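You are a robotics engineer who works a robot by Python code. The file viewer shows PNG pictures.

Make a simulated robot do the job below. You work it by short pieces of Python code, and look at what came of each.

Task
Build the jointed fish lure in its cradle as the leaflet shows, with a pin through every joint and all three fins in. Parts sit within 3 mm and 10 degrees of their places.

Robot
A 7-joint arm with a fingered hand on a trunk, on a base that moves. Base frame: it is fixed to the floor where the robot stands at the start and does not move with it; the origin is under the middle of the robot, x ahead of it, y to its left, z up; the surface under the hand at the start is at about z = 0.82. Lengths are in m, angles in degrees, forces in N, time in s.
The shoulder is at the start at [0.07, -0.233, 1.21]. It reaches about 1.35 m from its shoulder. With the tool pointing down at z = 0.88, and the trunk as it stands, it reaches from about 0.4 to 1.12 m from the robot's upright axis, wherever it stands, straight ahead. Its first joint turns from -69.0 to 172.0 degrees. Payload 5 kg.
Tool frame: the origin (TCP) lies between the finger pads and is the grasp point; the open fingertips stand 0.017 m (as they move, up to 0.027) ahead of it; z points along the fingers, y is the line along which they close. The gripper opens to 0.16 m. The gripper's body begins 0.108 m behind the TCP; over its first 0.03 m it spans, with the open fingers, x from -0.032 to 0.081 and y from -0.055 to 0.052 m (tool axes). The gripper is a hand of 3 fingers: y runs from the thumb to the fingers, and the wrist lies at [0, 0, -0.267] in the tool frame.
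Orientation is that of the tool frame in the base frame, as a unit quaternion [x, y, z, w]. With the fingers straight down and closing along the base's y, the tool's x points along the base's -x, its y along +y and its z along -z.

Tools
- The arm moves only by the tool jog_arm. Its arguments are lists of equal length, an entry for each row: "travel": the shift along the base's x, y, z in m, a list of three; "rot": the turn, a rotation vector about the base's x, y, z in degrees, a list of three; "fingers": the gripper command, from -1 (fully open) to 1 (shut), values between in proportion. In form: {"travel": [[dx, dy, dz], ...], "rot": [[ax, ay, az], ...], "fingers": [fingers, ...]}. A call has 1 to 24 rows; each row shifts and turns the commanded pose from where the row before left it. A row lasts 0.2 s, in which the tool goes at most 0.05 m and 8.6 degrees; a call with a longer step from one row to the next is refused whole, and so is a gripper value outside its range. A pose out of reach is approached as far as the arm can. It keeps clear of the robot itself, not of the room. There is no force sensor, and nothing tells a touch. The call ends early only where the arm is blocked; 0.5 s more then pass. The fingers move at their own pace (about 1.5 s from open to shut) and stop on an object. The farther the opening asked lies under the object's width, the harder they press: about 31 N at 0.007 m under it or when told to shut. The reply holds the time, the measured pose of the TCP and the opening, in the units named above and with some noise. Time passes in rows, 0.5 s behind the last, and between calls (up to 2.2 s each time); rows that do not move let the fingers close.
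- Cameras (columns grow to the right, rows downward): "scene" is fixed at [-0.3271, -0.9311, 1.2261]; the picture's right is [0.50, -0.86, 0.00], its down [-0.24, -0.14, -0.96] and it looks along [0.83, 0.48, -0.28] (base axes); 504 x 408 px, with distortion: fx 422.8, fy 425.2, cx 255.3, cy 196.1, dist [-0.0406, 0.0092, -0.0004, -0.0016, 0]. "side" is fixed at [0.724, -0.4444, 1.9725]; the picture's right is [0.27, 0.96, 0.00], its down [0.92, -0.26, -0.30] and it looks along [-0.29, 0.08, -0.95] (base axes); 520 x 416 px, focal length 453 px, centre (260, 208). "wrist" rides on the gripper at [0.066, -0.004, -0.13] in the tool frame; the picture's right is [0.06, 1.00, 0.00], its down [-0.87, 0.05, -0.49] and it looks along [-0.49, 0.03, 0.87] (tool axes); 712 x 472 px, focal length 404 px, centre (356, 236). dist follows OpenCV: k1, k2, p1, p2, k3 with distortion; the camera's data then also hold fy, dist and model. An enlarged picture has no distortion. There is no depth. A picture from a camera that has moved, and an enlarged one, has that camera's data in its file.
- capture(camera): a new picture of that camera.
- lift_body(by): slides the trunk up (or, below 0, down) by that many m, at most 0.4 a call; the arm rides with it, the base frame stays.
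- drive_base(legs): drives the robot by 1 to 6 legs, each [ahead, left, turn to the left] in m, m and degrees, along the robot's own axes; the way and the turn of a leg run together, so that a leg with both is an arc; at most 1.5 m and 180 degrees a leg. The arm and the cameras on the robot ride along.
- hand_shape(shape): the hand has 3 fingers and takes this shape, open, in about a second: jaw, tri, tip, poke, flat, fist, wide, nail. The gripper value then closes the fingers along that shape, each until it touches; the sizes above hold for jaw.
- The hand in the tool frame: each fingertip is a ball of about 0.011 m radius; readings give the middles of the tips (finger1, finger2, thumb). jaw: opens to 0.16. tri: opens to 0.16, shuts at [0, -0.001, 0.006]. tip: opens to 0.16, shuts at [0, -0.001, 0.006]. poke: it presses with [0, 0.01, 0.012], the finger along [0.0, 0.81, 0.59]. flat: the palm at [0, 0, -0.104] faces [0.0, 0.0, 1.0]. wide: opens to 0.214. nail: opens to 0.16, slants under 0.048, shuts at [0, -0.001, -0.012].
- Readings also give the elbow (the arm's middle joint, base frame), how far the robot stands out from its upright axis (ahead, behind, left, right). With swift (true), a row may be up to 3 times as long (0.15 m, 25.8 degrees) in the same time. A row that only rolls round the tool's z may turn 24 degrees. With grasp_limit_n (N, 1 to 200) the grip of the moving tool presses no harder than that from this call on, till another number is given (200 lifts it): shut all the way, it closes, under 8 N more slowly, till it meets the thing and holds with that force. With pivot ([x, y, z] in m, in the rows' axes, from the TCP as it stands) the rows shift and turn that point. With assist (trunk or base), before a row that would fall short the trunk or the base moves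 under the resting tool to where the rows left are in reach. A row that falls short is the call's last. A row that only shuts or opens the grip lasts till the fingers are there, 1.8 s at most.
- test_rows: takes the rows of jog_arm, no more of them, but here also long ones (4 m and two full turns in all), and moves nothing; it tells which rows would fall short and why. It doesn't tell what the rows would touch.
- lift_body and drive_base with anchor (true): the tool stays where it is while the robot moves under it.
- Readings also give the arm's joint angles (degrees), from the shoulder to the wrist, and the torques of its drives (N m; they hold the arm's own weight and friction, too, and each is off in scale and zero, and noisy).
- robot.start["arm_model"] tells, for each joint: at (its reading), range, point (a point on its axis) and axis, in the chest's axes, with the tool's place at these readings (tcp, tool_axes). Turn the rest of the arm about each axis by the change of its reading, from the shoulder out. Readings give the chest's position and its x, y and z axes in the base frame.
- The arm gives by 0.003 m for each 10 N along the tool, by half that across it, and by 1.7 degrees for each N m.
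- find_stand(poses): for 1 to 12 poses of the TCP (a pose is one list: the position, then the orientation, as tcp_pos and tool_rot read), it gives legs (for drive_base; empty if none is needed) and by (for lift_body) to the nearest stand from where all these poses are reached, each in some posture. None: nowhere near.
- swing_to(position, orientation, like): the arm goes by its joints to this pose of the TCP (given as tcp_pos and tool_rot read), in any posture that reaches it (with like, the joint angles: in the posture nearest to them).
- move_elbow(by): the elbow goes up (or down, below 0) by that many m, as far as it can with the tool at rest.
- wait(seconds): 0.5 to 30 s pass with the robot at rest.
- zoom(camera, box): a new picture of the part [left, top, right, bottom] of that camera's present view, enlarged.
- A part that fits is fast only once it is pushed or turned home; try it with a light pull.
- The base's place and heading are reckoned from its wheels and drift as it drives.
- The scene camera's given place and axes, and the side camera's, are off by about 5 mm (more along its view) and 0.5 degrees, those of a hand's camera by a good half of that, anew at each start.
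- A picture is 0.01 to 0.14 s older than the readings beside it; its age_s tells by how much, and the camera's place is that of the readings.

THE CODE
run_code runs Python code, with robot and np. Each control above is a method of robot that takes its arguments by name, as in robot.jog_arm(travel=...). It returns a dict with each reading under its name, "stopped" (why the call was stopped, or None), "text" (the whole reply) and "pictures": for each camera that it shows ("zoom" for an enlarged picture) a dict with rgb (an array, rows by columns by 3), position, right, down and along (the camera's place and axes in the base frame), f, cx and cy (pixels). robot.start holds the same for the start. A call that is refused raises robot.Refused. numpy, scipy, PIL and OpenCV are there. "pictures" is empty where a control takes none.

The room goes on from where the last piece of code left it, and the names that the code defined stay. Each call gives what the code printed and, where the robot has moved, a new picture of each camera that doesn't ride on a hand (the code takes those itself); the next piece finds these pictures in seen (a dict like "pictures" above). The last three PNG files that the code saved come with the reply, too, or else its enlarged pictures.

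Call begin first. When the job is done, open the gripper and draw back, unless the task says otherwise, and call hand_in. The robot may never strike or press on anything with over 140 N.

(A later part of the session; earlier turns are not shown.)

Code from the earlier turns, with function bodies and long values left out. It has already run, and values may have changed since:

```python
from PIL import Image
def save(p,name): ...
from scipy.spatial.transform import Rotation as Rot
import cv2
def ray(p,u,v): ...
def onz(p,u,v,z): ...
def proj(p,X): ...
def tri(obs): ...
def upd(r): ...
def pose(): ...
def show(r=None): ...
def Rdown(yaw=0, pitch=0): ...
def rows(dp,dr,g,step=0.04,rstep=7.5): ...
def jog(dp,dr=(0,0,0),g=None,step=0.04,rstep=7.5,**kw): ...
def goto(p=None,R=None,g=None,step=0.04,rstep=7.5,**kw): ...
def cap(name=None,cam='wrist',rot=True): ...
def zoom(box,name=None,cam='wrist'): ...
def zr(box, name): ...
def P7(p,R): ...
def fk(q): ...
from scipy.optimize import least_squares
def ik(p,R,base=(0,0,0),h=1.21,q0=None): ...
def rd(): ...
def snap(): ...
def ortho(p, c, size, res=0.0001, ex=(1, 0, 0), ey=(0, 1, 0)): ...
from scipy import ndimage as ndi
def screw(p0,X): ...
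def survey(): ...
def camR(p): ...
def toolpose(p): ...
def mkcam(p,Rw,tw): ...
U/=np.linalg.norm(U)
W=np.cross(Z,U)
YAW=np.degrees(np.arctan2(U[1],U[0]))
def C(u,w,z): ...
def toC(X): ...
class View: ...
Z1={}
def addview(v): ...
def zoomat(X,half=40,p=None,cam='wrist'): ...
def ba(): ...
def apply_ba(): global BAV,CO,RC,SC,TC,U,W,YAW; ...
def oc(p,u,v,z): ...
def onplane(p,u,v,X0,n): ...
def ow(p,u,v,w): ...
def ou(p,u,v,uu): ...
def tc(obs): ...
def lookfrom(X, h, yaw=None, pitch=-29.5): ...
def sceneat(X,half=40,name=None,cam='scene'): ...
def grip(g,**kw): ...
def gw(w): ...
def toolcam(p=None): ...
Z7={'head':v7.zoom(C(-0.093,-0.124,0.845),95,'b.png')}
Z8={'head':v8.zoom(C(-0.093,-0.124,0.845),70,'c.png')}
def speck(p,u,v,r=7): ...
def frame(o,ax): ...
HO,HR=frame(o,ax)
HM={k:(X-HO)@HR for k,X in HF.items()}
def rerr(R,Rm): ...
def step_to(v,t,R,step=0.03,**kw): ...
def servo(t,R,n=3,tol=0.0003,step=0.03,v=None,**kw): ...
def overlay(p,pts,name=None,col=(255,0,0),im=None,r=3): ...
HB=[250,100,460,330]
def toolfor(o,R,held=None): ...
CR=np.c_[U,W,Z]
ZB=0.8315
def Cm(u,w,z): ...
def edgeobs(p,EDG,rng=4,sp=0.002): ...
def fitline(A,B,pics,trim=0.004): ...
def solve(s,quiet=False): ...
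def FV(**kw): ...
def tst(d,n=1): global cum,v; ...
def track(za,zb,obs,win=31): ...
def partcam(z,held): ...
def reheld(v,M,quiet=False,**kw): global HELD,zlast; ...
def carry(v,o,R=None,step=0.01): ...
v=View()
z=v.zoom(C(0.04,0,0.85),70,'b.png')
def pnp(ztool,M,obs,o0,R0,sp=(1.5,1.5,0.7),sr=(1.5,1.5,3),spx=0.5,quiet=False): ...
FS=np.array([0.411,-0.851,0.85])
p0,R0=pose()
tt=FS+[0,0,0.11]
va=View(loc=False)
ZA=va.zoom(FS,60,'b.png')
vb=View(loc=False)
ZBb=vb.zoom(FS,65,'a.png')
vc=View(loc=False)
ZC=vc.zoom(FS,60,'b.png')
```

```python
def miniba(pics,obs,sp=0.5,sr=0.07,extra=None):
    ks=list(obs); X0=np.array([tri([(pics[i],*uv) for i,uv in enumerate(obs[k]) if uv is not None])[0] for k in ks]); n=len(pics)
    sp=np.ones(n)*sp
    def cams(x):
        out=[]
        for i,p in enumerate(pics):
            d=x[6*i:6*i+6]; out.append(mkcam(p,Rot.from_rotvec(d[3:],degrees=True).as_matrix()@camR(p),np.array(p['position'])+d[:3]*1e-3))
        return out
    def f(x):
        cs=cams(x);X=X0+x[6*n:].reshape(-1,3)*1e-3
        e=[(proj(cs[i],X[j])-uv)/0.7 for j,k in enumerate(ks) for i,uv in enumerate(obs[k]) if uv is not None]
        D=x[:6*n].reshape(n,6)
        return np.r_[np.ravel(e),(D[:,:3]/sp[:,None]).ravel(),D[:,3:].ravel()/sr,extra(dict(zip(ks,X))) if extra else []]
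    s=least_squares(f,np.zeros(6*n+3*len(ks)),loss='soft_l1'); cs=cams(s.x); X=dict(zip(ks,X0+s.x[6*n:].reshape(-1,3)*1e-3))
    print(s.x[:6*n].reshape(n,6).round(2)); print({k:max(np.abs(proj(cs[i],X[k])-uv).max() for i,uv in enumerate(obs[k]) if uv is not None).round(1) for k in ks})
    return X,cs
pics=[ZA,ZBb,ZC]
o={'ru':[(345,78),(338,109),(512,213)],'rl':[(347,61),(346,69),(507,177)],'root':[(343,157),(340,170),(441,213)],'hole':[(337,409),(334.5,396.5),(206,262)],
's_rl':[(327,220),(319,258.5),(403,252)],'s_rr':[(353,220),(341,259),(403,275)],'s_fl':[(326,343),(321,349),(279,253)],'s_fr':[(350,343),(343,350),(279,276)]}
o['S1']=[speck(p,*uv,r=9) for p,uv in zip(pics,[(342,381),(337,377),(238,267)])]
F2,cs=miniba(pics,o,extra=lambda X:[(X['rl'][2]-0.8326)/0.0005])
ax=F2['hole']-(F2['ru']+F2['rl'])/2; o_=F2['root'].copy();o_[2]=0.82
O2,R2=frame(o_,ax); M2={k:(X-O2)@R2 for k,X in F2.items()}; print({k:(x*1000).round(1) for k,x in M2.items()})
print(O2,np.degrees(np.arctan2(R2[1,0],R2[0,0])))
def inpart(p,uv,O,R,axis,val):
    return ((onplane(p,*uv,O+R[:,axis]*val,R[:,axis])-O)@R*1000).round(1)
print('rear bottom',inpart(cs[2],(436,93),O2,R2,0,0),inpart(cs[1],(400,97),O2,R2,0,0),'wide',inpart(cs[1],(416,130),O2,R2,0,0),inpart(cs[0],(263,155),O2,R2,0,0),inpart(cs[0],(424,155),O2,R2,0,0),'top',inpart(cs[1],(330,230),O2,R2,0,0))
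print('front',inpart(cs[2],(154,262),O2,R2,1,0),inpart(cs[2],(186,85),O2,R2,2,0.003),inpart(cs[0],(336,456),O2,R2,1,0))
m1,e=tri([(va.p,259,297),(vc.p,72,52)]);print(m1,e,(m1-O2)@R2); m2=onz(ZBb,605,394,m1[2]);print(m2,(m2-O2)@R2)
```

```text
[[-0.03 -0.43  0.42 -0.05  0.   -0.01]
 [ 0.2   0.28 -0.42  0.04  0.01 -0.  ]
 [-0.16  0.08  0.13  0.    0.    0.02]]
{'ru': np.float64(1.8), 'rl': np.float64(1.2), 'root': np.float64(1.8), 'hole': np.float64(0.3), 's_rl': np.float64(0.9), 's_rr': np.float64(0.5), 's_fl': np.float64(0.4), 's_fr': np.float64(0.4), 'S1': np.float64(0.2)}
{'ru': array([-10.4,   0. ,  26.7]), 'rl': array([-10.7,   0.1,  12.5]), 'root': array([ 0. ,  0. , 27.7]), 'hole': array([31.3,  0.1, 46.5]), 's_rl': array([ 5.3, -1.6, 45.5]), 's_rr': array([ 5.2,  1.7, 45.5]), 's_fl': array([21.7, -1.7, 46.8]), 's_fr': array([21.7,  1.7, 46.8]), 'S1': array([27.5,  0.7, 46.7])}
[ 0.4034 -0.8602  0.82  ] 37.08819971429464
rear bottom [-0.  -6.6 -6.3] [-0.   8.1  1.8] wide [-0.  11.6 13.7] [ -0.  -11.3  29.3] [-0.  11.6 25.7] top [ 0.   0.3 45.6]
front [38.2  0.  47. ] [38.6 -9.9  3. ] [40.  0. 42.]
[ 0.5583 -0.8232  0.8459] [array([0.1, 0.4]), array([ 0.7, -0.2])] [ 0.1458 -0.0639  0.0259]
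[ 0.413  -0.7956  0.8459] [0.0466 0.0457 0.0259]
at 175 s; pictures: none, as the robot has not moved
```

```python
print(inpart(cs[1],(375,97),O2,R2,0,0),inpart(cs[0],(375,128),O2,R2,0,0))
def topart(p,O,R): return mkcam(p,R.T@camR(p),R.T@(np.array(p['position'])-O))
def findf(ref,cur,M,sizes,search=0.003,res=0.0001,thr=0.6):
    # ref, cur: pictures with camera pose in the part frame; returns pixel of each feature in cur
    out={}
    for k,s in sizes.items():
        X=M[k]; ex,ey=((0,1,0),(0,0,1)) if k[0]=='f' else ((1,0,0),(0,1,0))
        uv=proj(cur,X);H,Wd=cur['rgb'].shape[:2]
        if not(5<uv[0]<Wd-5 and 5<uv[1]<H-5): continue
        n=int(round(s/res/2))*2+1; S=int(round(search/res))
        T,_=ortho(ref,X,((n+.01)*res,)*2,res,ex,ey); I,_=ortho(cur,X,((n+2*S+.01)*res,)*2,res,ex,ey)
        m=cv2.matchTemplate(I[...,1].astype('float32'),T[...,1].astype('float32'),cv2.TM_CCOEFF_NORMED)
        y,x=np.unravel_index(m.argmax(),m.shape)
        if m.max()<thr or x in(0,2*S) or y in(0,2*S): continue
        dx=0.5*(m[y,x-1]-m[y,x+1])/(m[y,x-1]-2*m[y,x]+m[y,x+1]);dy=0.5*(m[y-1,x]-m[y+1,x])/(m[y-1,x]-2*m[y,x]+m[y+1,x])
        out[k]=proj(cur,X+res*((x-S+dx)*np.array(ex)+(y-S+dy)*np.array(ey)))
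    return out
class Part:
    def __init__(s,M,ref,sizes): s.M=M;s.ref=ref;s.sizes=sizes
    def locate(s,z,O,R,search=0.003,sp=(2,2,0.5),sr=(0.3,0.3,3),quiet=False,name=None):
        o,r=O,R
        for sc in (search,0.001):
            obs=findf(s.ref,topart(z,o,r),s.M,s.sizes,sc)
            o,r=pnp(z,s.M,obs,O,R,sp,sr,quiet=quiet or sc!=0.001)
        s.n=len(obs)
        if name: overlay(z,[o+r@s.M[k] for k in s.M],name)
        return o,r
P2=Part(M2,topart(cs[1],O2,R2),{'hole':0.006,'s_rl':0.004,'s_rr':0.004,'s_fl':0.004,'s_fr':0.004,'S1':0.003,'ru':0.009,'rl':0.009})
yaw2=np.degrees(np.arctan2(R2[1,0],R2[0,0]))
goto(FS+[0,0,0.10]); grip(gw(0.038)); 
G2=np.array([0.019,0.0015,0.0265])
goto(O2+R2@G2+[0,0,0.055],Rdown(yaw2)); v=View(loc=False); z=v.zoom(O2+R2@[0.012,0,0.03],75)
O2b,R2b=P2.locate(z,O2,R2,name='a.png'); print('tcp in part',(v.t-O2b)@R2b*1000); save(v.p,'b.png'); show()
```

```text
[-0.   3.7  2. ] [0.  4.6 4. ]
pnp [-0.02 -0.32  0.05  0.01 -0.    0.11] sd [0.28 0.24 0.38 0.3  0.26 0.16] res {'hole': [-0.0, 0.1], 's_rl': [-0.2, 0.0], 's_rr': [0.2, 0.2], 's_fl': [0.1, -0.2], 's_fr': [-0.0, -0.3], 'S1': [-0.1, 0.2]}
tcp in part [19.7486  0.3983 79.5342]
t 179.8 tcp [0.4196, -0.8486, 0.8994] x [-0.7989 -0.6015  0.0013] z [-0.0025  0.0013 -1.    ] w 0.0389 tips [[0.015, 0.0286, 0.0063], [-0.0147, 0.0304, 0.0055], [-0.0004, -0.0309, 0.0057]] q [123.3, 63.6, -132.3, 89.6, -78.4, 13.9, -29.5]
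at 180 s; pictures: scene, side, a.png, b.png
```

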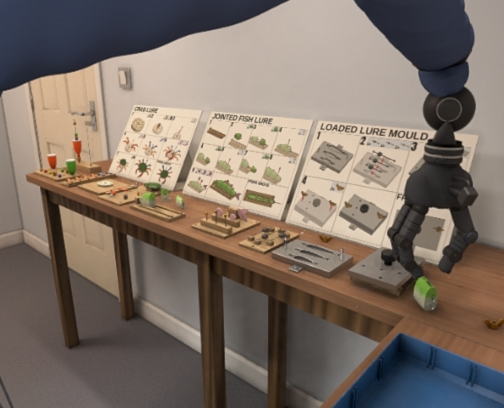

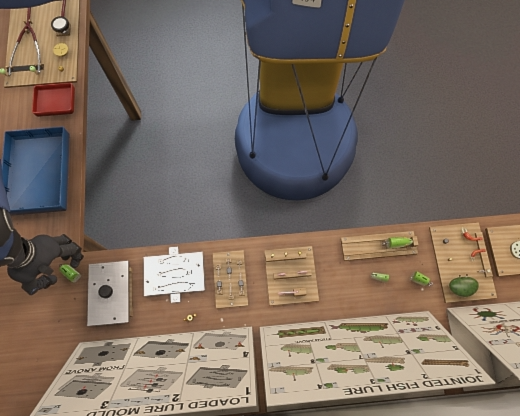

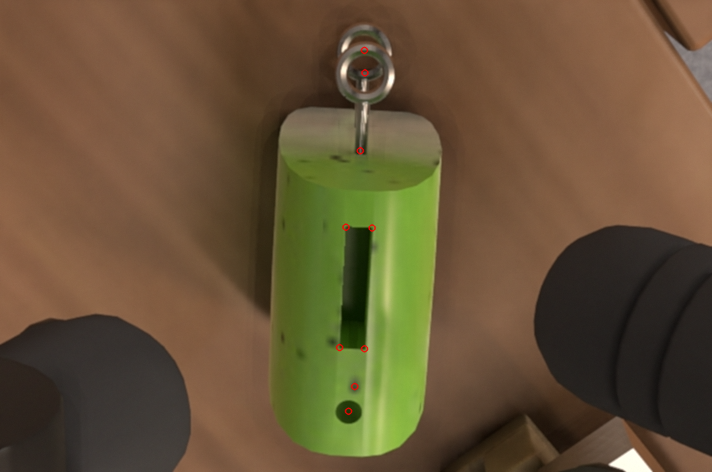

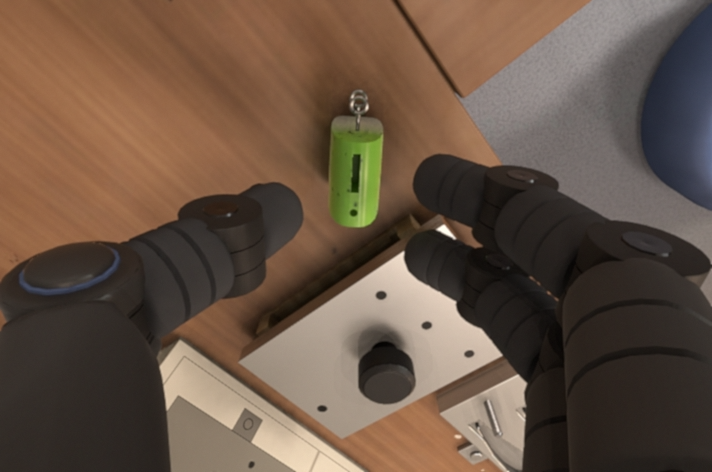

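```python
sh=np.array([-0.0004,0,0.001])
M2={k:x-sh for k,x in M2.items()}; O2=O2+R2@sh; O2b=O2b+R2b@sh
P2.M=M2; P2.ref=topart(cs[1],O2,R2)
G2=np.array([0.019,0.0012,0.026])
step_to(v,O2b+R2b@G2+[0,0,0.02],Rdown(yaw2),step=0.012); v=View(loc=False); z=v.box(HB)
O2b,R2b=P2.locate(z,O2b,R2b,quiet=True); print('tcp in part',(v.t-O2b)@R2b*1000)
step_to(v,O2b+R2b@G2,Rdown(yaw2),step=0.007); v=View(loc=False); z=v.box(HB)
O2b,R2b=P2.locate(z,O2b,R2b,name='a.png'); print('tcp in part',(v.t-O2b)@R2b*1000); save(v.p,'b.png')
sceneat(FS,40,'c.png')
```

```text
tcp in part [19.0199  0.9502 47.3005]
pnp [ 1.16 -0.84  0.07  0.02 -0.01 -0.12] sd [0.33 0.25 0.36 0.3  0.25 0.22] res {'hole': [0.0, -0.0], 's_rl': [-0.7, 0.0], 's_rr': [0.6, 0.1], 's_fl': [0.3, 0.0], 's_fr': [-0.2, -0.2], 'S1': [-0.1, 0.1]}
tcp in part [18.2332  2.4134 25.7443]
at 183 s; pictures: scene, side, a.png, b.png, c.png
```

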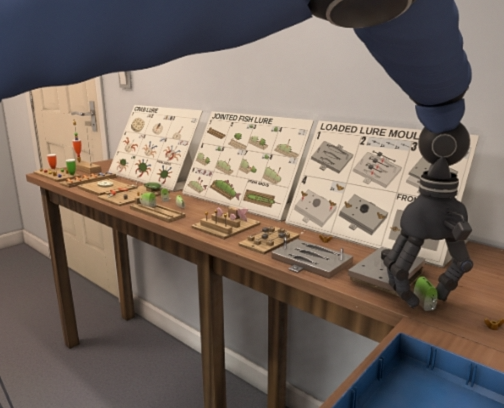

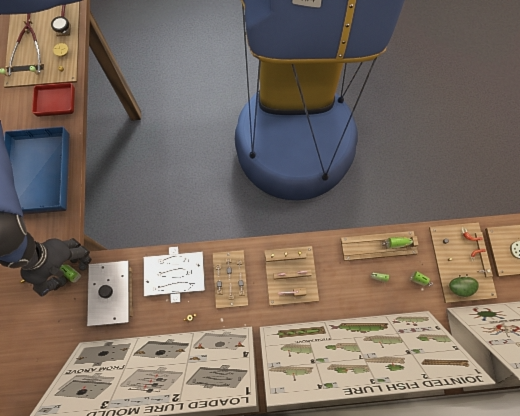

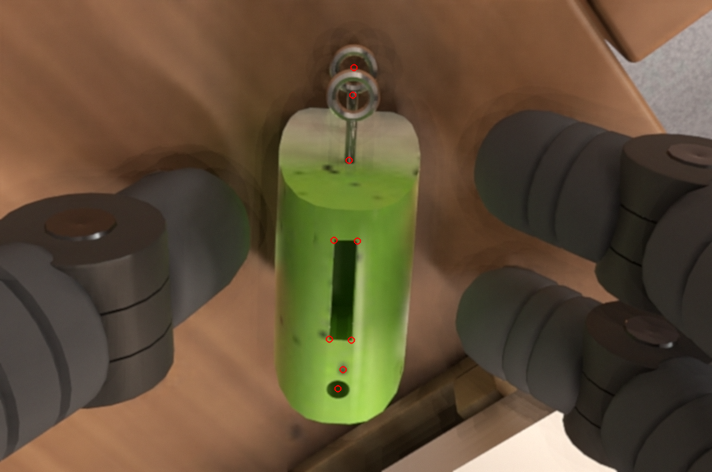

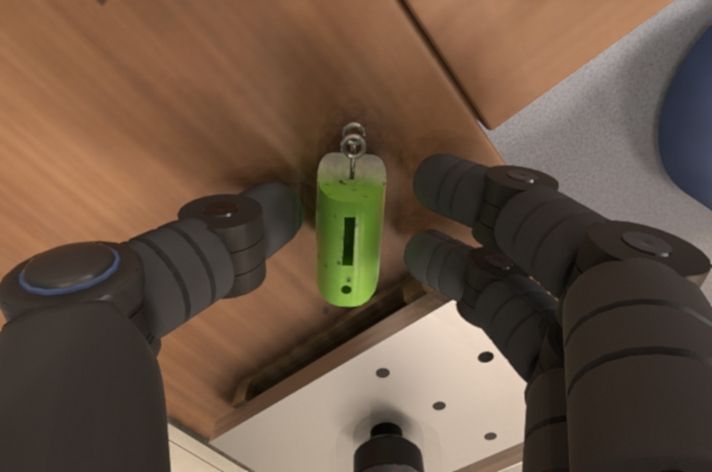

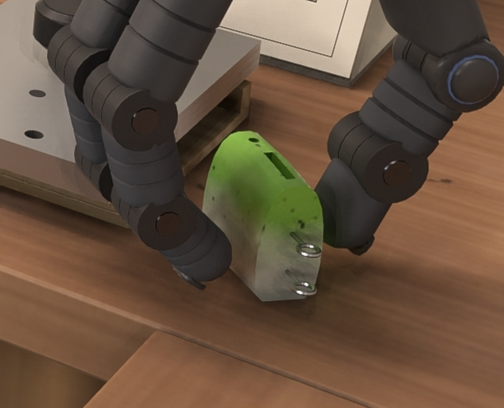

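```python
jog(R2b@[0.0008,-0.0009,0]); 
grip(1.0,grasp_limit_n=10); v=View(loc=False); z=v.box(HB)
Oc,Rc=P2.locate(z,O2b,R2b,sp=(1.5,1.5,0.4),sr=(.7,.5,3),name='a.png'); HELD=(v.tool(Oc),v.R.T@Rc); print(HELD); show()
jog([0,0,0.03],step=0.008); v=View(loc=False,wait=False); z=v.box(HB)
HELD=P2.locate(toolcam(z),*HELD,search=0.002,sp=(.7,.7,0.3),sr=(1,1,1),name='b.png'); print(HELD); show()
```

```text
pnp [0. 0. 0. 0. 0. 0.] sd [1.5 1.5 0.4 0.7 0.5 3. ] res {}
(array([ 0.0199, -0.0018,  0.0257]), array([[-1.    ,  0.0065, -0.0072],
       [ 0.0066,  1.    , -0.005 ],
       [ 0.0071, -0.005 , -1.    ]]))
t 185.2 tcp [0.4189, -0.846, 0.8467] x [-0.7988 -0.6015 -0.0044] z [ 0.007  -0.0019 -1.    ] w 0.0232 tips [[0.0143, 0.022, 0.0053], [-0.015, 0.0217, 0.006], [-0.0001, -0.0208, 0.0041]] q [119.4, 64.3, -132.9, 90.2, -73.5, 11.7, -28.5]
pnp [0. 0. 0. 0. 0. 0.] sd [0.7 0.7 0.3 1.  1.  1. ] res {}
(array([ 0.0199, -0.0018,  0.0257]), array([[-1.    ,  0.0065, -0.0072],
       [ 0.0066,  1.    , -0.005 ],
       [ 0.0071, -0.005 , -1.    ]]))
t 187.1 tcp [0.4184, -0.8487, 0.8762] x [-0.7988 -0.6015 -0.0044] z [ 0.007  -0.0019 -1.    ] w 0.0232 tips [[0.0143, 0.022, 0.0053], [-0.015, 0.0217, 0.006], [-0.0001, -0.0208, 0.0041]] q [122.4, 64.0, -133.6, 90.2, -75.5, 13.0, -28.9]
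at 187 s; pictures: scene, side, a.png, b.png
```

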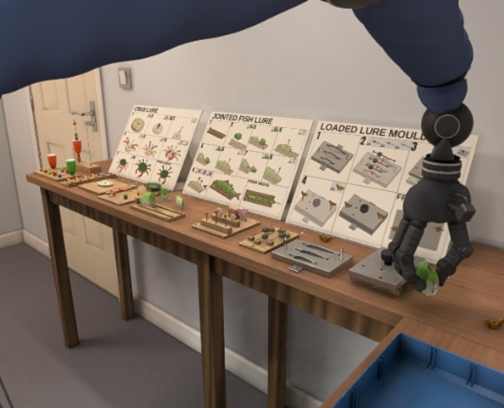

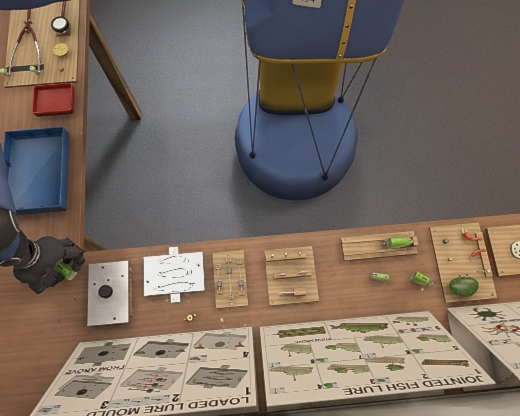

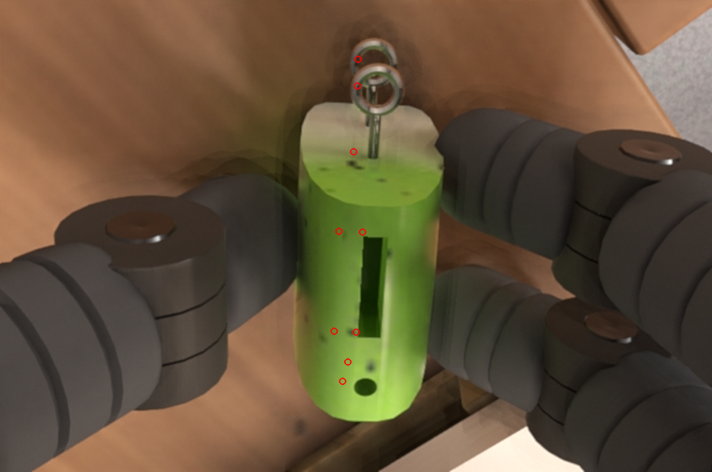

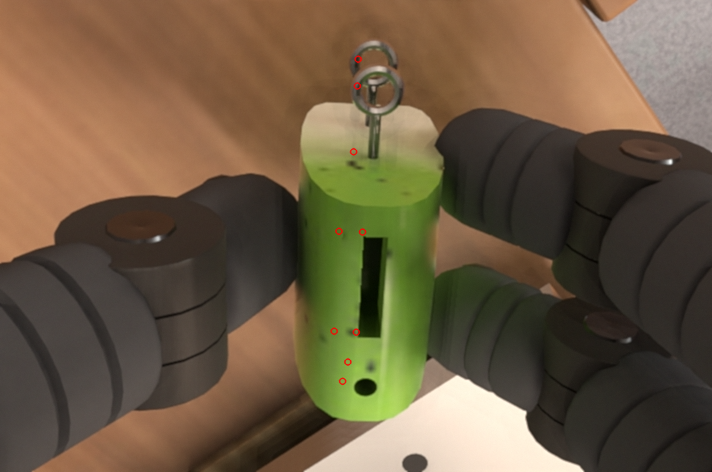

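```python
for i,uv in enumerate([(319.5,179.5),(362,213),(290,213),(287,187)]):
    M2['f%d'%i]=onplane(P2.ref,*speck(ZBb,*uv,r=5),[0,0,0],np.array([1.,0,0]))
ob={'ru':(377,89),'rl':(374,63),'root':(374,158),'hole':(365,387),'s_rl':(364,237.5),'s_rr':(386,237.5),'s_fl':(359,337),'s_fr':(381,337),'S1':speck(z,371,367)}
for i,uv in enumerate([(353,163),(382,180),(333,182),(323,170)]): pass
ob['f0']=speck(z,353,163,r=4);ob['f1']=speck(z,407,194,r=5) ;ob['f2']=speck(z,333,182,r=5);ob['f3']=speck(z,323,170,r=5)
h=pnp(toolcam(z),M2,ob,*HELD,sp=(1.5,4,0.4),sr=(4,1,3)); print(h)
overlay(toolcam(z),[h[0]+h[1]@M2[k] for k in M2],'a.png')
```

```text
pnp [ 0.37  2.56  0.28 -1.09  0.71  0.46] sd [0.19 0.13 0.2  0.22 0.26 0.18] res {'ru': [-0.6, 3.2], 'rl': [0.0, 0.8], 'root': [-1.3, -0.4], 'hole': [0.5, -0.4], 's_rl': [-1.4, 1.5], 's_rr': [0.1, 1.9], 's_fl': [-1.5, 0.5], 's_fr': [-1.5, 1.1], 'S1': [0.1, -0.3], 'f0': [1.0, -0.4], 'f1': [-0.0, -0.3], 'f2': [1.4, -0.8], 'f3': [0.7, -0.0]}
(array([0.0195, 0.0008, 0.0254]), array([[-0.9997,  0.0148, -0.0193],
       [ 0.0145,  0.9998,  0.0142],
       [ 0.0195,  0.0139, -0.9997]]))
at 187 s; pictures: a.png
```

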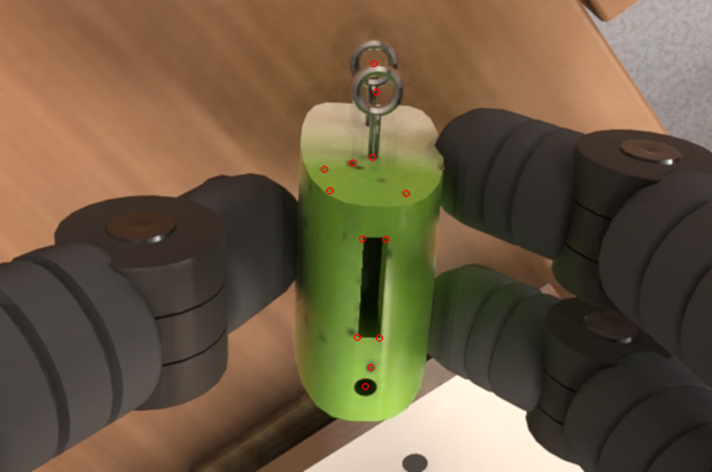

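```python
HELD=h; H0=h
P2h=Part(M2,topart(toolcam(z),*h),{'hole':0.006,'s_rl':0.004,'s_rr':0.004,'s_fl':0.004,'s_fr':0.004,'S1':0.003,'f0':0.004,'f1':0.003,'f2':0.003,'f3':0.003})
def reheld(v,P,name=None,quiet=False):
    global HELD,zlast
    zlast=v.box(HB)
    HELD=P.locate(toolcam(zlast),*H0,search=0.003,sp=(1,1.5,0.4),sr=(2,2,2),quiet=True,name=name)
    po=v.world(HELD[0]);pR=v.R@HELD[1]
    if not quiet: print(P.n,'part uwz',(toC(po)*1000).round(2),'rot',Rot.from_matrix(CR.T@pR).as_rotvec(degrees=True).round(2),'slip',((HELD[0]-H0[0])*1000).round(2),Rot.from_matrix(H0[1].T@HELD[1]).as_rotvec(degrees=True).round(1),'t',v.r['clock'])
    return po,pR
jog([0,0,0.09],step=0.03)
t,R=toolfor(C(-0.042,0,ZB),CR)
goto([t[0]-0.03,t[1]-0.1,0.97],R,step=0.045); goto(t+[0,0,0.05],R,step=0.03)
def CV(**kw): return View(quiet=True,use=['c1','c3','c2','c4','k1'],**kw)
v=CV(); reheld(v,P2h)
carry(v,C(-0.042,0,ZB+0.010)); v=CV(wait=False); reheld(v,P2h,'a.png'); save(v.p,'b.png'); print(v.sd)
sceneat(C(0.0,0,0.85),36,'c.png')
```

```text
10 part uwz [-38.73  -0.75 881.67] rot [ 1.07 -0.05 -0.03] slip [-0.28 -0.24  0.15] [ 1.  -0.2 -0.1] t 194.1
10 part uwz [-42.09   0.9  841.59] rot [ 0.   -0.03  0.53] slip [-0.21 -0.22  0.09] [ 1.  -0.1 -0. ] t 195.5
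[0.0299 0.0259 0.0684 0.0279 0.0386 0.0085]
at 195 s; pictures: scene, side, a.png, b.png, c.png
```

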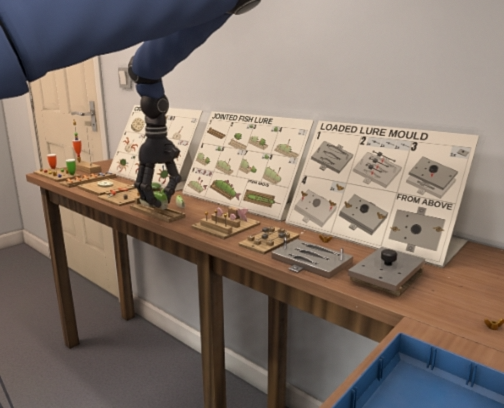

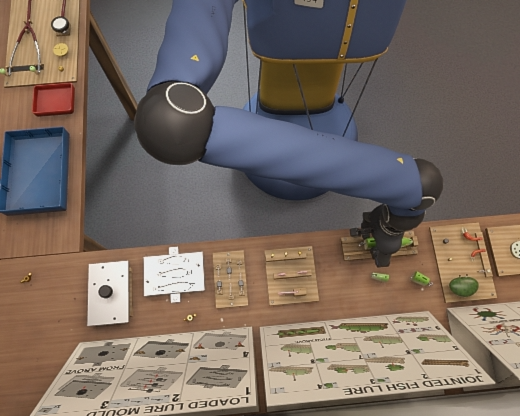

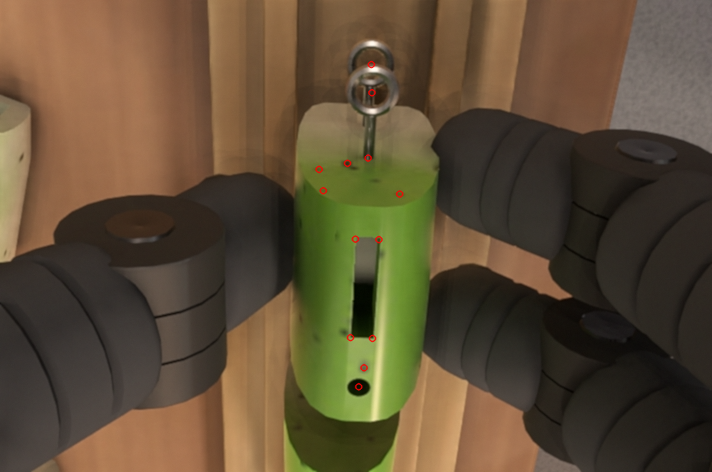

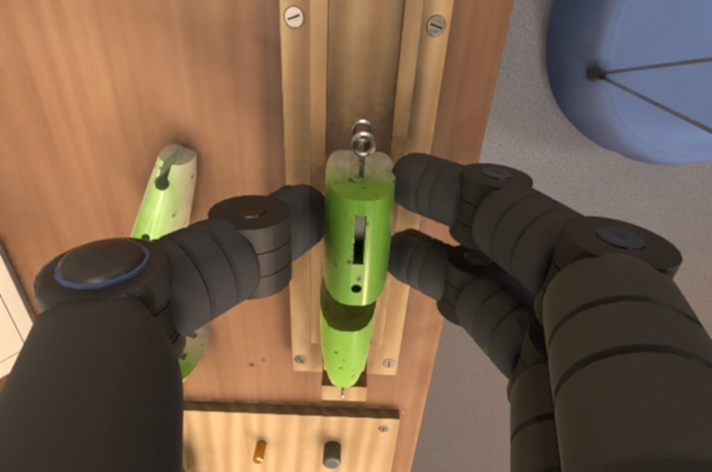

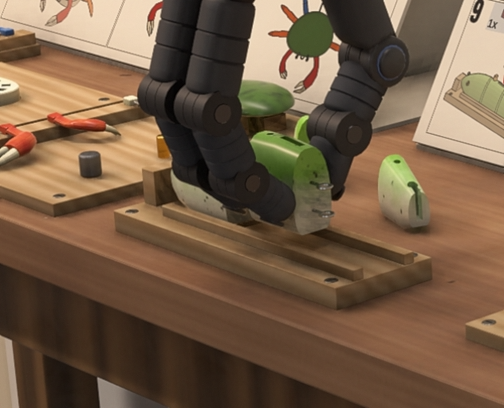

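```python
carry(v,C(-0.040,-0.0004,ZB+0.003),step=0.004); v=CV(wait=False); reheld(v,P2h)
carry(v,C(-0.040,-0.0004,ZB+0.0003),step=0.002); v=CV(wait=False); reheld(v,P2h,'a.png')
grip(gw(0.032)); v=CV(); po,pR=reheld(v,P2h,'b.png')
sceneat(C(0.0,0,0.85),36,'c.png')
```

```text
10 part uwz [-39.85  -0.69 835.23] rot [ 0.14 -0.06  0.03] slip [-0.2  -0.19  0.08] [ 1.1 -0.1 -0. ] t 196.2
10 part uwz [-40.62  -0.47 831.73] rot [0.31 0.06 0.09] slip [-0.17 -0.11 -0.04] [1.3 0.  0. ] t 197.4
10 part uwz [-40.54  -0.16 831.67] rot [0.78 0.02 0.12] slip [-0.24  0.19 -0.07] [ 1.8 -0.   0.1] t 199.1
at 199 s; pictures: scene, side, a.png, b.png, c.png
```

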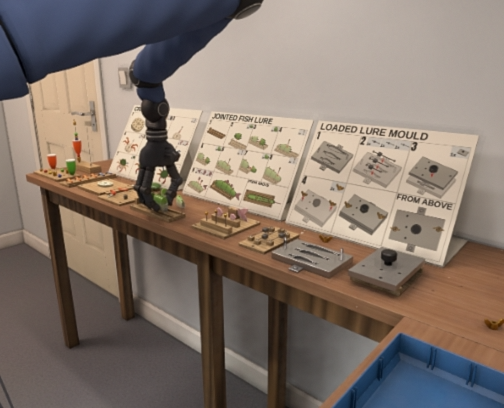

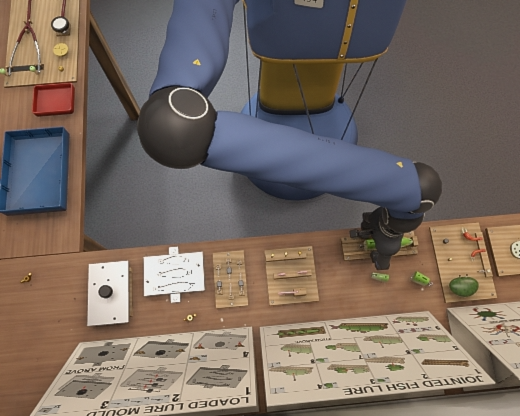

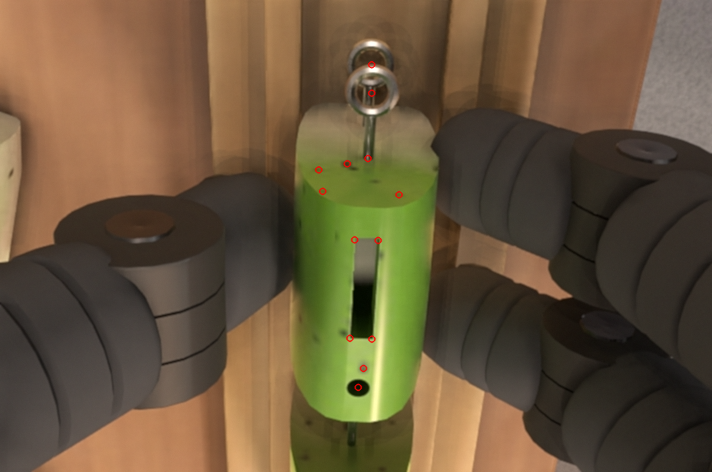

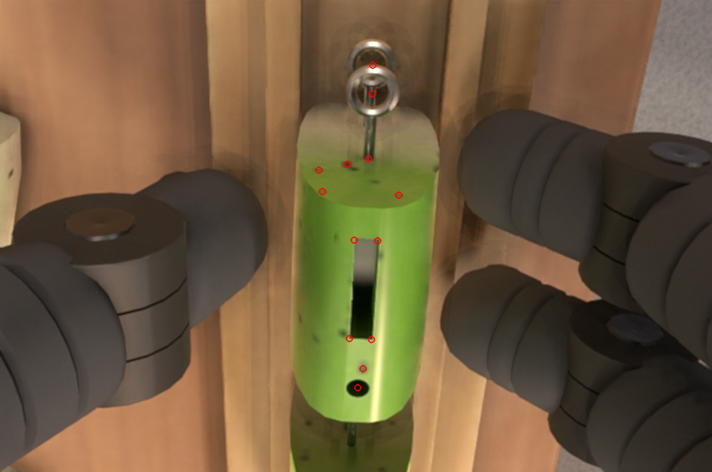

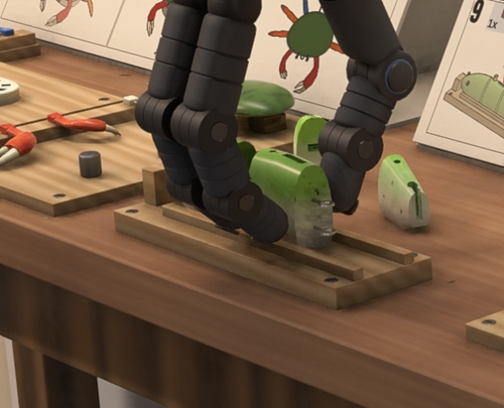

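```python
PH=Part(HM,topart(Z8['head'],HO,HR),{'A':0.004,'B':0.004,'C':0.003,'nr':0.008,'E':0.004,'G':0.004})
HM['E']=(tri([(Z7['head'],*speck(Z7['head'],354,301)),(Z8['head'],*speck(Z8['head'],352,321))])[0]-HO)@HR
HM['G']=(tri([(Z7['head'],*speck(Z7['head'],322,231)),(Z8['head'],*speck(Z8['head'],320,270))])[0]-HO)@HR
HP=(C(0.019,-0.0007,ZB),CR)
def where(v,P,pose_,name=None,half=70,cen=(0.03,0,0.035),lab=''):
    z=v.zoom(pose_[0]+pose_[1]@np.array(cen),half)
    o0=pose_[0].copy();o0[2]=ZB
    o,R=P.locate(z,o0,CR,sp=(2,2,0.1),sr=(0.2,0.2,2),quiet=True,name=name)
    print(lab,P.n,'uwz',(toC(o)*1000).round(2),'rot',Rot.from_matrix(CR.T@R).as_rotvec(degrees=True).round(2)); return o,R
HP=where(v,PH,HP,'a.png',lab='head')
Rst=CR@Rot.from_rotvec([0.7,0,0],degrees=True).as_matrix(); ZS=0.8319
H0=HELD
grip(1.0,grasp_limit_n=6); v=CV(); po,pR=reheld(v,P2h)
for uu in (-0.036,-0.032):
    carry(v,C(uu,-0.0005,ZS),Rst,step=0.002); v=CV(wait=False); po,pR=reheld(v,P2h,'b.png'); HP=where(v,PH,HP,'c.png',lab='head')
```

```text
head 4 uwz [ 18.94  -0.43 831.5 ] rot [-0.03  0.02 -1.51]
10 part uwz [-40.48   0.   831.78] rot [-0.11  0.04  0.19] slip [-0.06  0.16 -0.3 ] [-0.9  0.   0.1] t 200.7
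10 part uwz [-37.35  -0.73 832.33] rot [ 0.3   0.68 -0.18] slip [ 0.12  0.13 -0.42] [-1.   0.5  0.2] t 201.7
head 4 uwz [ 18.94  -0.4  831.5 ] rot [-0.04  0.05 -1.54]
10 part uwz [-31.65  -0.05 831.75] rot [ 0.71  0.   -0.44] slip [ 0.16 -0.02 -0.51] [-1.4  0.6 -0. ] t 202.6
head 3 uwz [ 18.92  -0.75 831.5 ] rot [ 0.01 -0.01 -0.25]
at 203 s; pictures: scene, side, a.png, b.png, c.png
```

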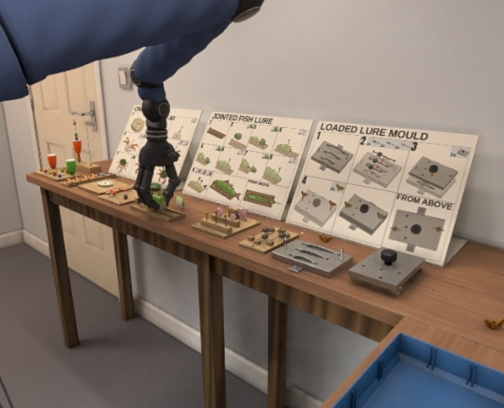

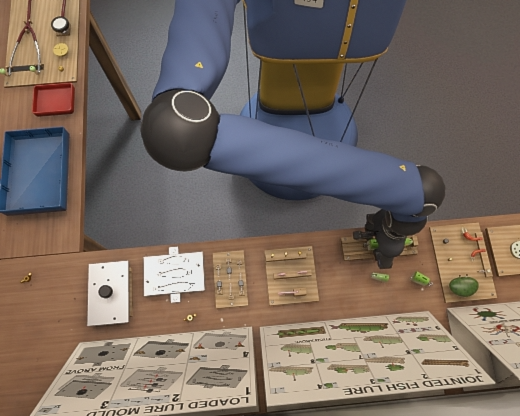

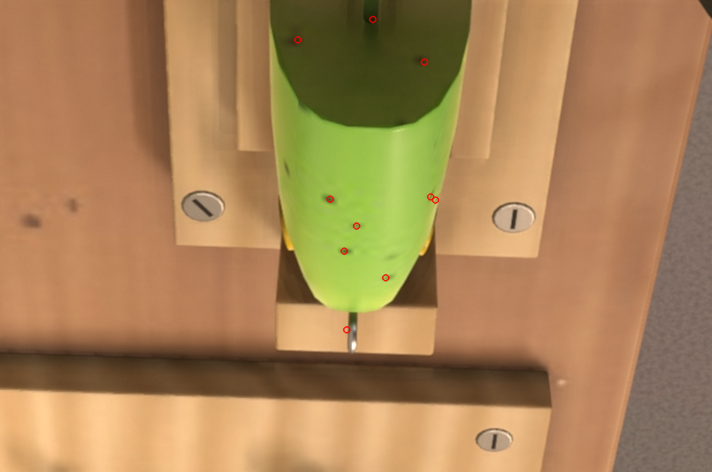

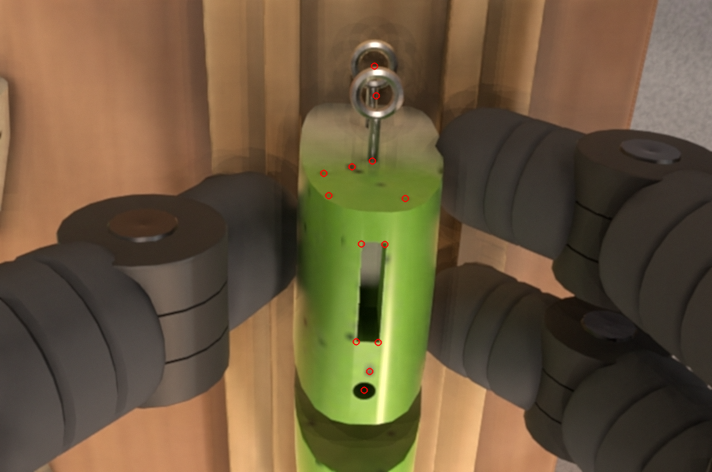

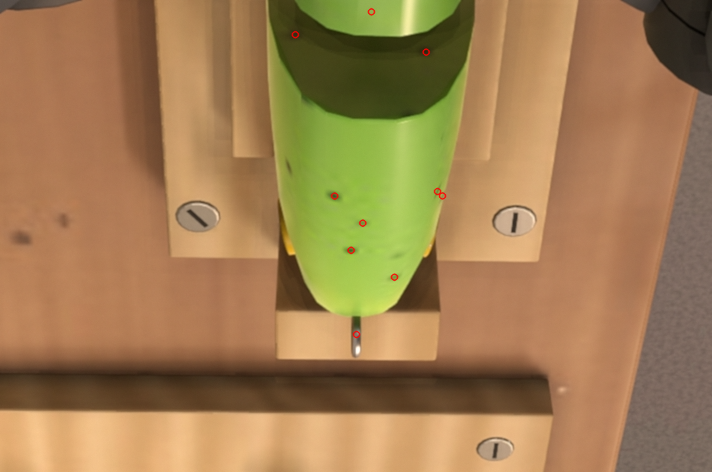

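```python
del PH.sizes['E'],PH.sizes['C']
for uu in (-0.028,-0.0238):
    carry(v,C(uu,-0.0005,ZS),Rst,step=0.002); v=CV(wait=False); po,pR=reheld(v,P2h,'b.png'); HP=where(v,PH,HP,'c.png',lab='head')
ring=HP[0]+HP[1]@HM['ru']; hole=po+pR@M2['hole']; print('ring',toC(ring)*1000,'hole',toC(hole)*1000)
```

```text
10 part uwz [-27.7   -0.63 831.86] rot [ 0.78 -0.01  0.09] slip [ 0.18  0.02 -0.55] [-1.3  0.7 -0. ] t 203.3
head 3 uwz [ 18.95  -0.76 831.5 ] rot [ 0.01 -0.01 -0.17]
10 part uwz [-24.13  -0.7  831.87] rot [0.69 0.06 0.11] slip [ 0.14  0.03 -0.49] [-1.3  0.6 -0. ] t 204.0
head 3 uwz [ 18.97  -0.74 831.5 ] rot [ 0.   -0.01 -0.18]
ring [  7.768   -0.5243 859.8791] hole [  7.6621  -1.1378 877.3625]
at 204 s; pictures: scene, side, b.png, c.png
```

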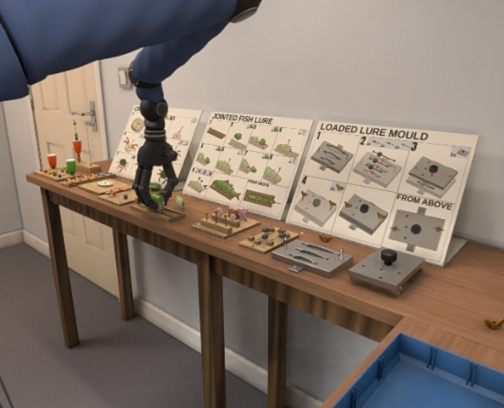

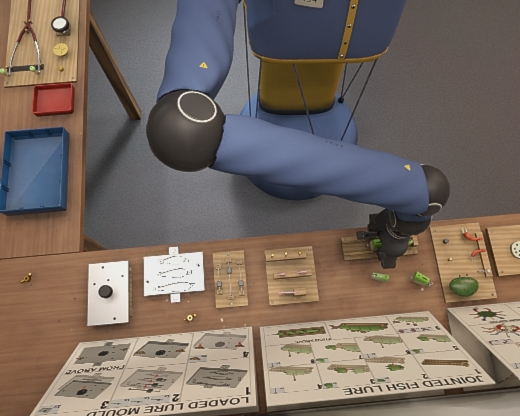

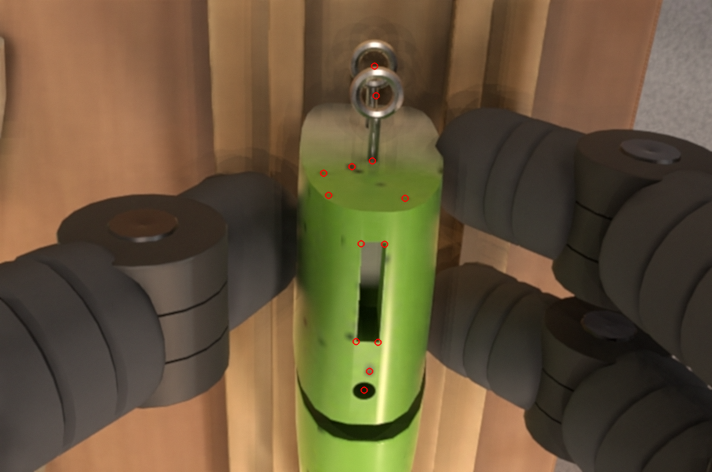

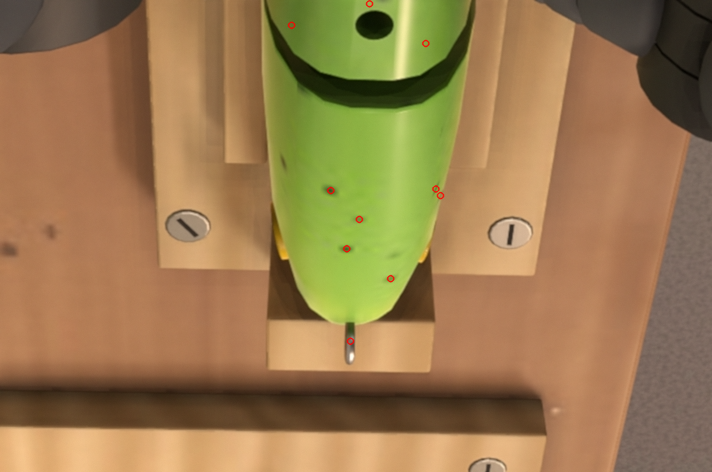

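```python
grip(gw(0.034)); v=CV(); po,pR=reheld(v,P2h); S2=(po,pR)
jog([0,0,0.06],step=0.012)
hole=po+pR@M2['hole']
t,R=lookfrom(hole,0.185,pitch=-12); print(toC(t))
goto(t,R); v=servo(t,R,n=2,tol=0.0008); vh1=v
zh1=v.zoom(hole,40,'a.png'); save(v.p,'b.png'); print(toC(v.p['position'])*1000)
c=proj(zh1,hole).astype(int); im=zh1['rgb'][max(0,c[1]-50):c[1]+50,c[0]-50:c[0]+50].astype(float)
Image.fromarray((255*(im/255)**0.5).astype('uint8')).resize((600,600),Image.BICUBIC).save('c.png')
```

```text
10 part uwz [-24.05  -0.49 831.82] rot [0.71 0.06 0.17] slip [ 0.03 -0.23 -0.45] [-1.1  0.5  0. ] t 205.7
[0.0471 0.0031 0.9252]
err uwz [-0.12 -1.07  0.23] rot [-0.03 -0.01  0.03] ['c2', 'c4', 'k1']
err uwz [-0.26  0.49 -0.12] rot [-0.01 -0.05  0.  ] ['c2', 'k1']
[   7.4843   -0.2918 1062.1871]
at 211 s; pictures: scene, side, a.png, b.png, c.png
```

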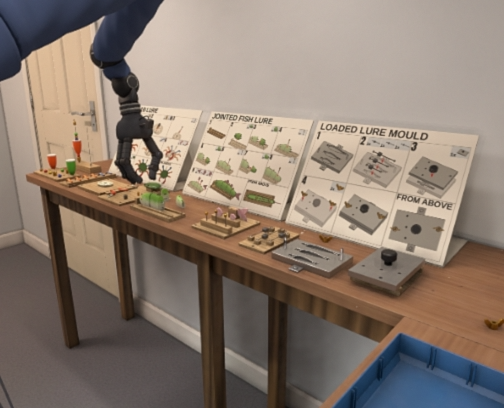

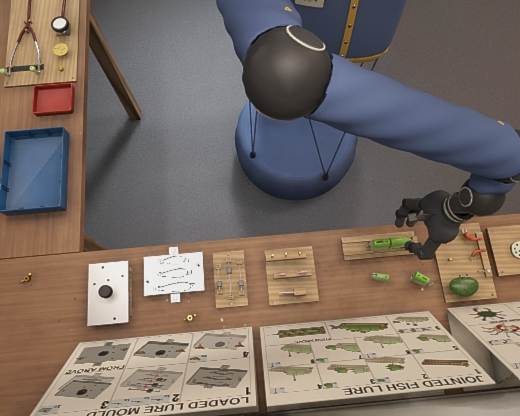

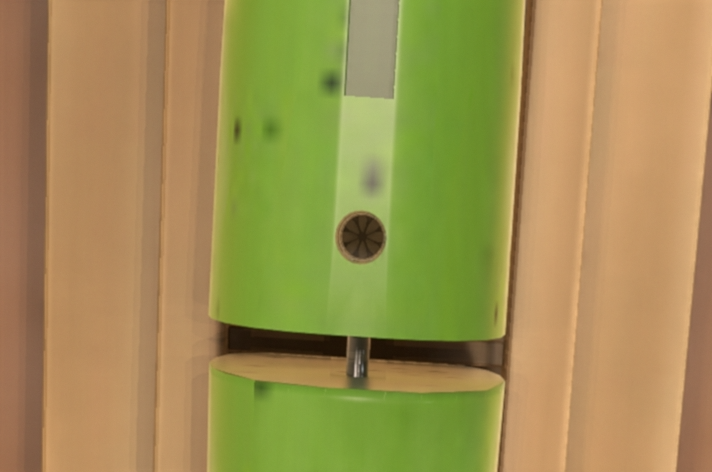

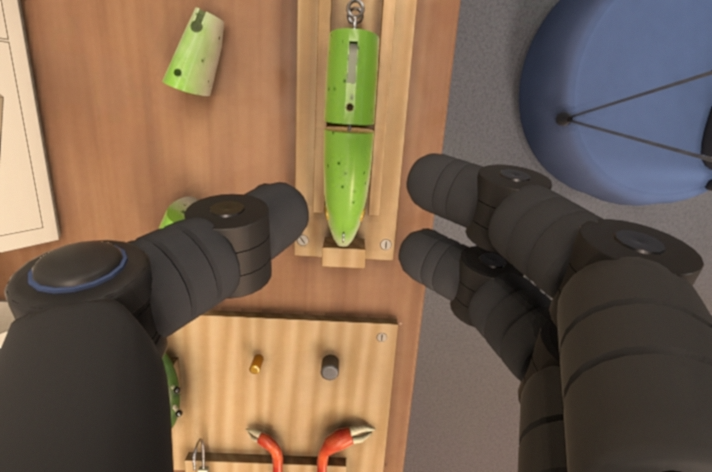

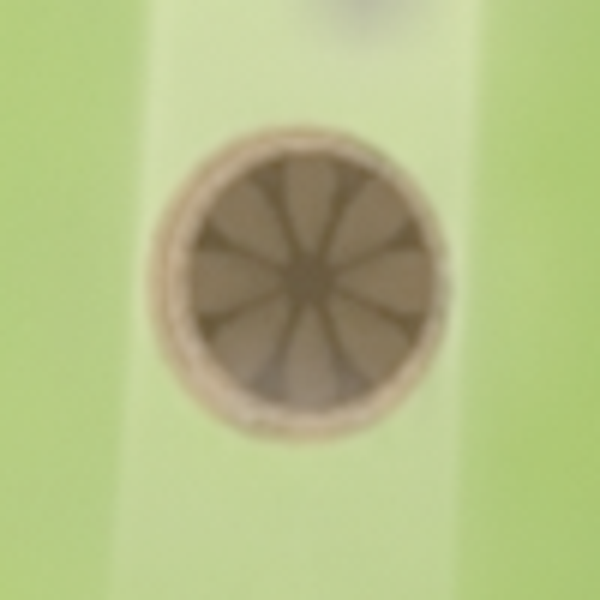

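```python
def circ(p,X,r,thr=None,dark=True,n=48,rng=0.3,ex=None,ey=None):
    # fit a circle of radius about r round X in the plane (ex,ey); returns centre, radius
    ex=U if ex is None else ex; ey=W if ey is None else ey
    g=p['rgb'].astype('float32')[...,1]; X=np.array(X,float)
    for it in range(3):
        a=np.linspace(0,2*np.pi,n,endpoint=False); rr=np.linspace(r*(1-rng),r*(1+rng),61)
        D=np.cos(a)[:,None]*ex+np.sin(a)[:,None]*ey
        uv=(proj(p,X+D[:,None,:]*rr[None,:,None])-0.5).astype('float32')
        pr=cv2.remap(g,uv[...,0],uv[...,1],cv2.INTER_CUBIC); d=ndi.gaussian_filter1d(pr,2,order=1,axis=1)*(1 if dark else -1)
        ri=rr[d.argmax(1)]; x=ri*np.cos(a);y=ri*np.sin(a)
        s=least_squares(lambda c:(np.hypot(x-c[0]*1e-3,y-c[1]*1e-3)-c[2]*1e-3)*1e3,[0,0,r*1e3],loss='cauchy',f_scale=0.04).x*1e-3
        X=X+s[0]*ex+s[1]*ey
    return X,s[2]
h1,r1=circ(zh1,onz(zh1,361,237,hole[2]),0.0019); print(toC(h1)*1000,r1*2000)
jog([0,0,0.03])
goto(C(-0.215,-0.02,0.95),Rdown(YAW)); goto(C(-0.20,-0.01,0.93),Rdown(YAW,-10)); vr1=View(); save(vr1.p,'a.png')
ZR1=vr1.zoom(C(-0.24,-0.01,0.865),105,'b.png')
save(Z1['pins'],'c.png')
```

```text
[  7.5127  -0.938  877.3008] 3.749339900054601
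view ['c1', 'c3', 'r1'] {'bl': 61, 'br': 59, 'rl': 45, 'rr': 35, 'e1': 3, 'e2': 3, 'e3': 10, 'rk1': 53, 'rk2': 33, 'rk3': 49} corr [ 0.72 -0.01 -0.12 -0.03 -0.05  0.05] sd [0.12 0.09 0.11] tcp(u,w,z) [-197.72   -9.32  929.83]
at 215 s; pictures: scene, side, a.png, b.png, c.png
```

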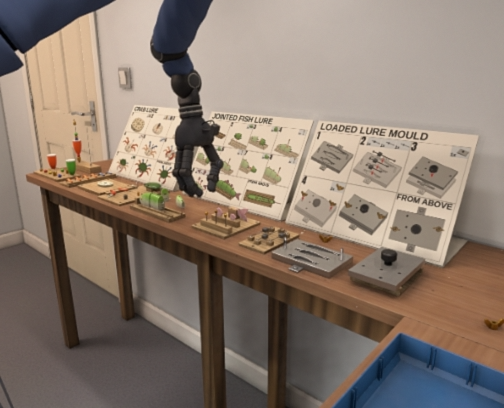

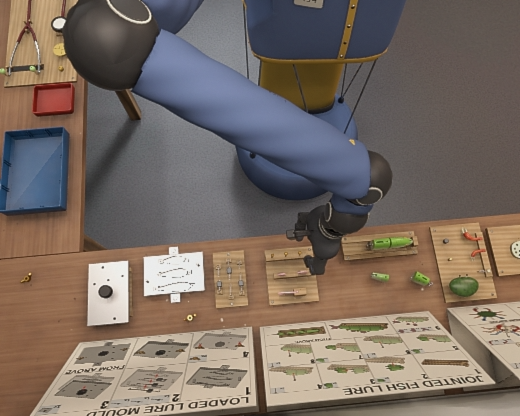

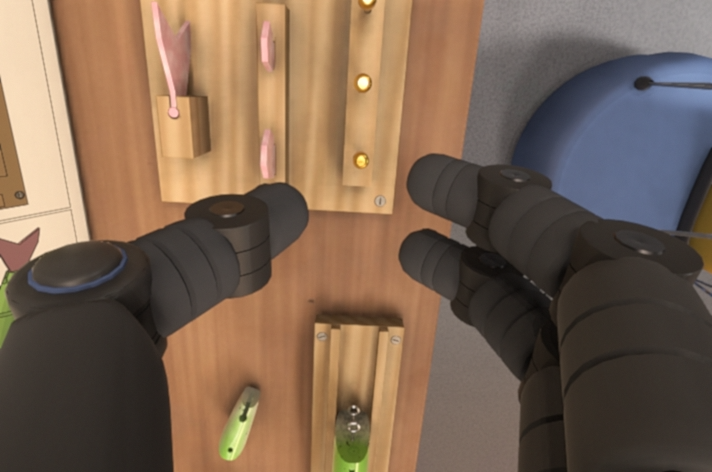

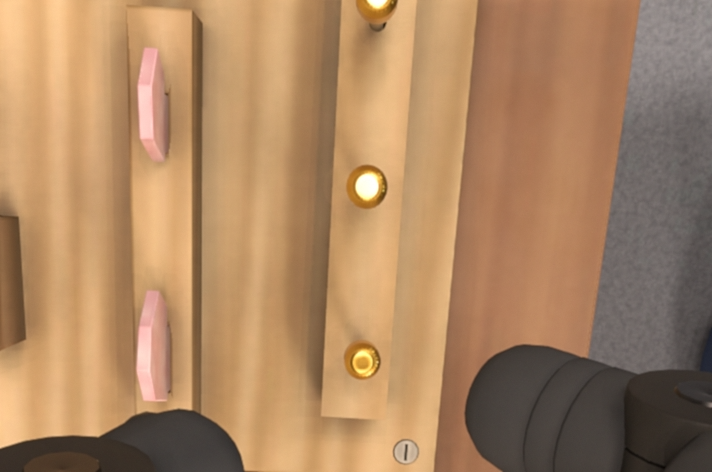

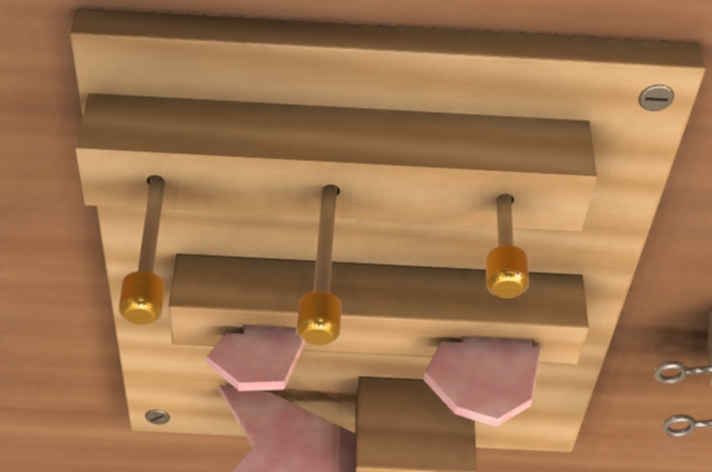

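```python
a=Z1['pins']
PT={}
PT['L']=tc([(a,319,333),(ZR1,367.5,186)]);PT['S']=tc([(a,508,287),(ZR1,362.5,362)]);PT['M']=tc([(a,140,312),(ZR1,375,0)])
wl=toC(PT['L'])[1]
for k,uv in dict(L=(331,190),S=(505,199),M=(155,180)).items(): print(k,'foot',ow(a,*uv,wl))
print('block corner',tc([(a,596,177),(ZR1,386,420)]))
print('head widths',ow(a,298,312,wl),ow(a,342,312,wl),'head low edge',ow(a,320,292,wl+0.004),'shaft',ow(a,317,260,wl),ow(a,333,260,wl))
im=a['rgb'][270:360,275:365]; Image.fromarray(im).resize((630,630),Image.BICUBIC).save('a.png')
sceneat(PT['L']-[0,0,0.015],34,'b.png')
```

```text
[-245.36   -8.86  879.09] [array([-0.9, -0. ]), array([-0. ,  0.9])]
[-209.93   -7.33  867.04] [array([-0.1, -0. ]), array([-0. ,  0.1])]
[-277.98   -9.51  875.69] [array([ 2.6, -0.2]), array([ 0.3, -3. ])]
L foot [-244.2    -8.86  842.63]
S foot [-209.01   -8.86  842.59]
M foot [-279.59   -8.86  842.43]
[-192.33    0.03  843.94] [array([0.6, 0.1]), array([-0. , -0.4])]
block corner [ 0.5233 -0.2626  0.8439]
head widths [-249.28   -8.86  874.41] [-241.1    -8.86  873.88] head low edge [-245.38   -4.86  872.63] shaft [-246.27   -8.86  861.42] [-243.19   -8.86  861.21]
at 215 s; pictures: a.png, b.png
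```

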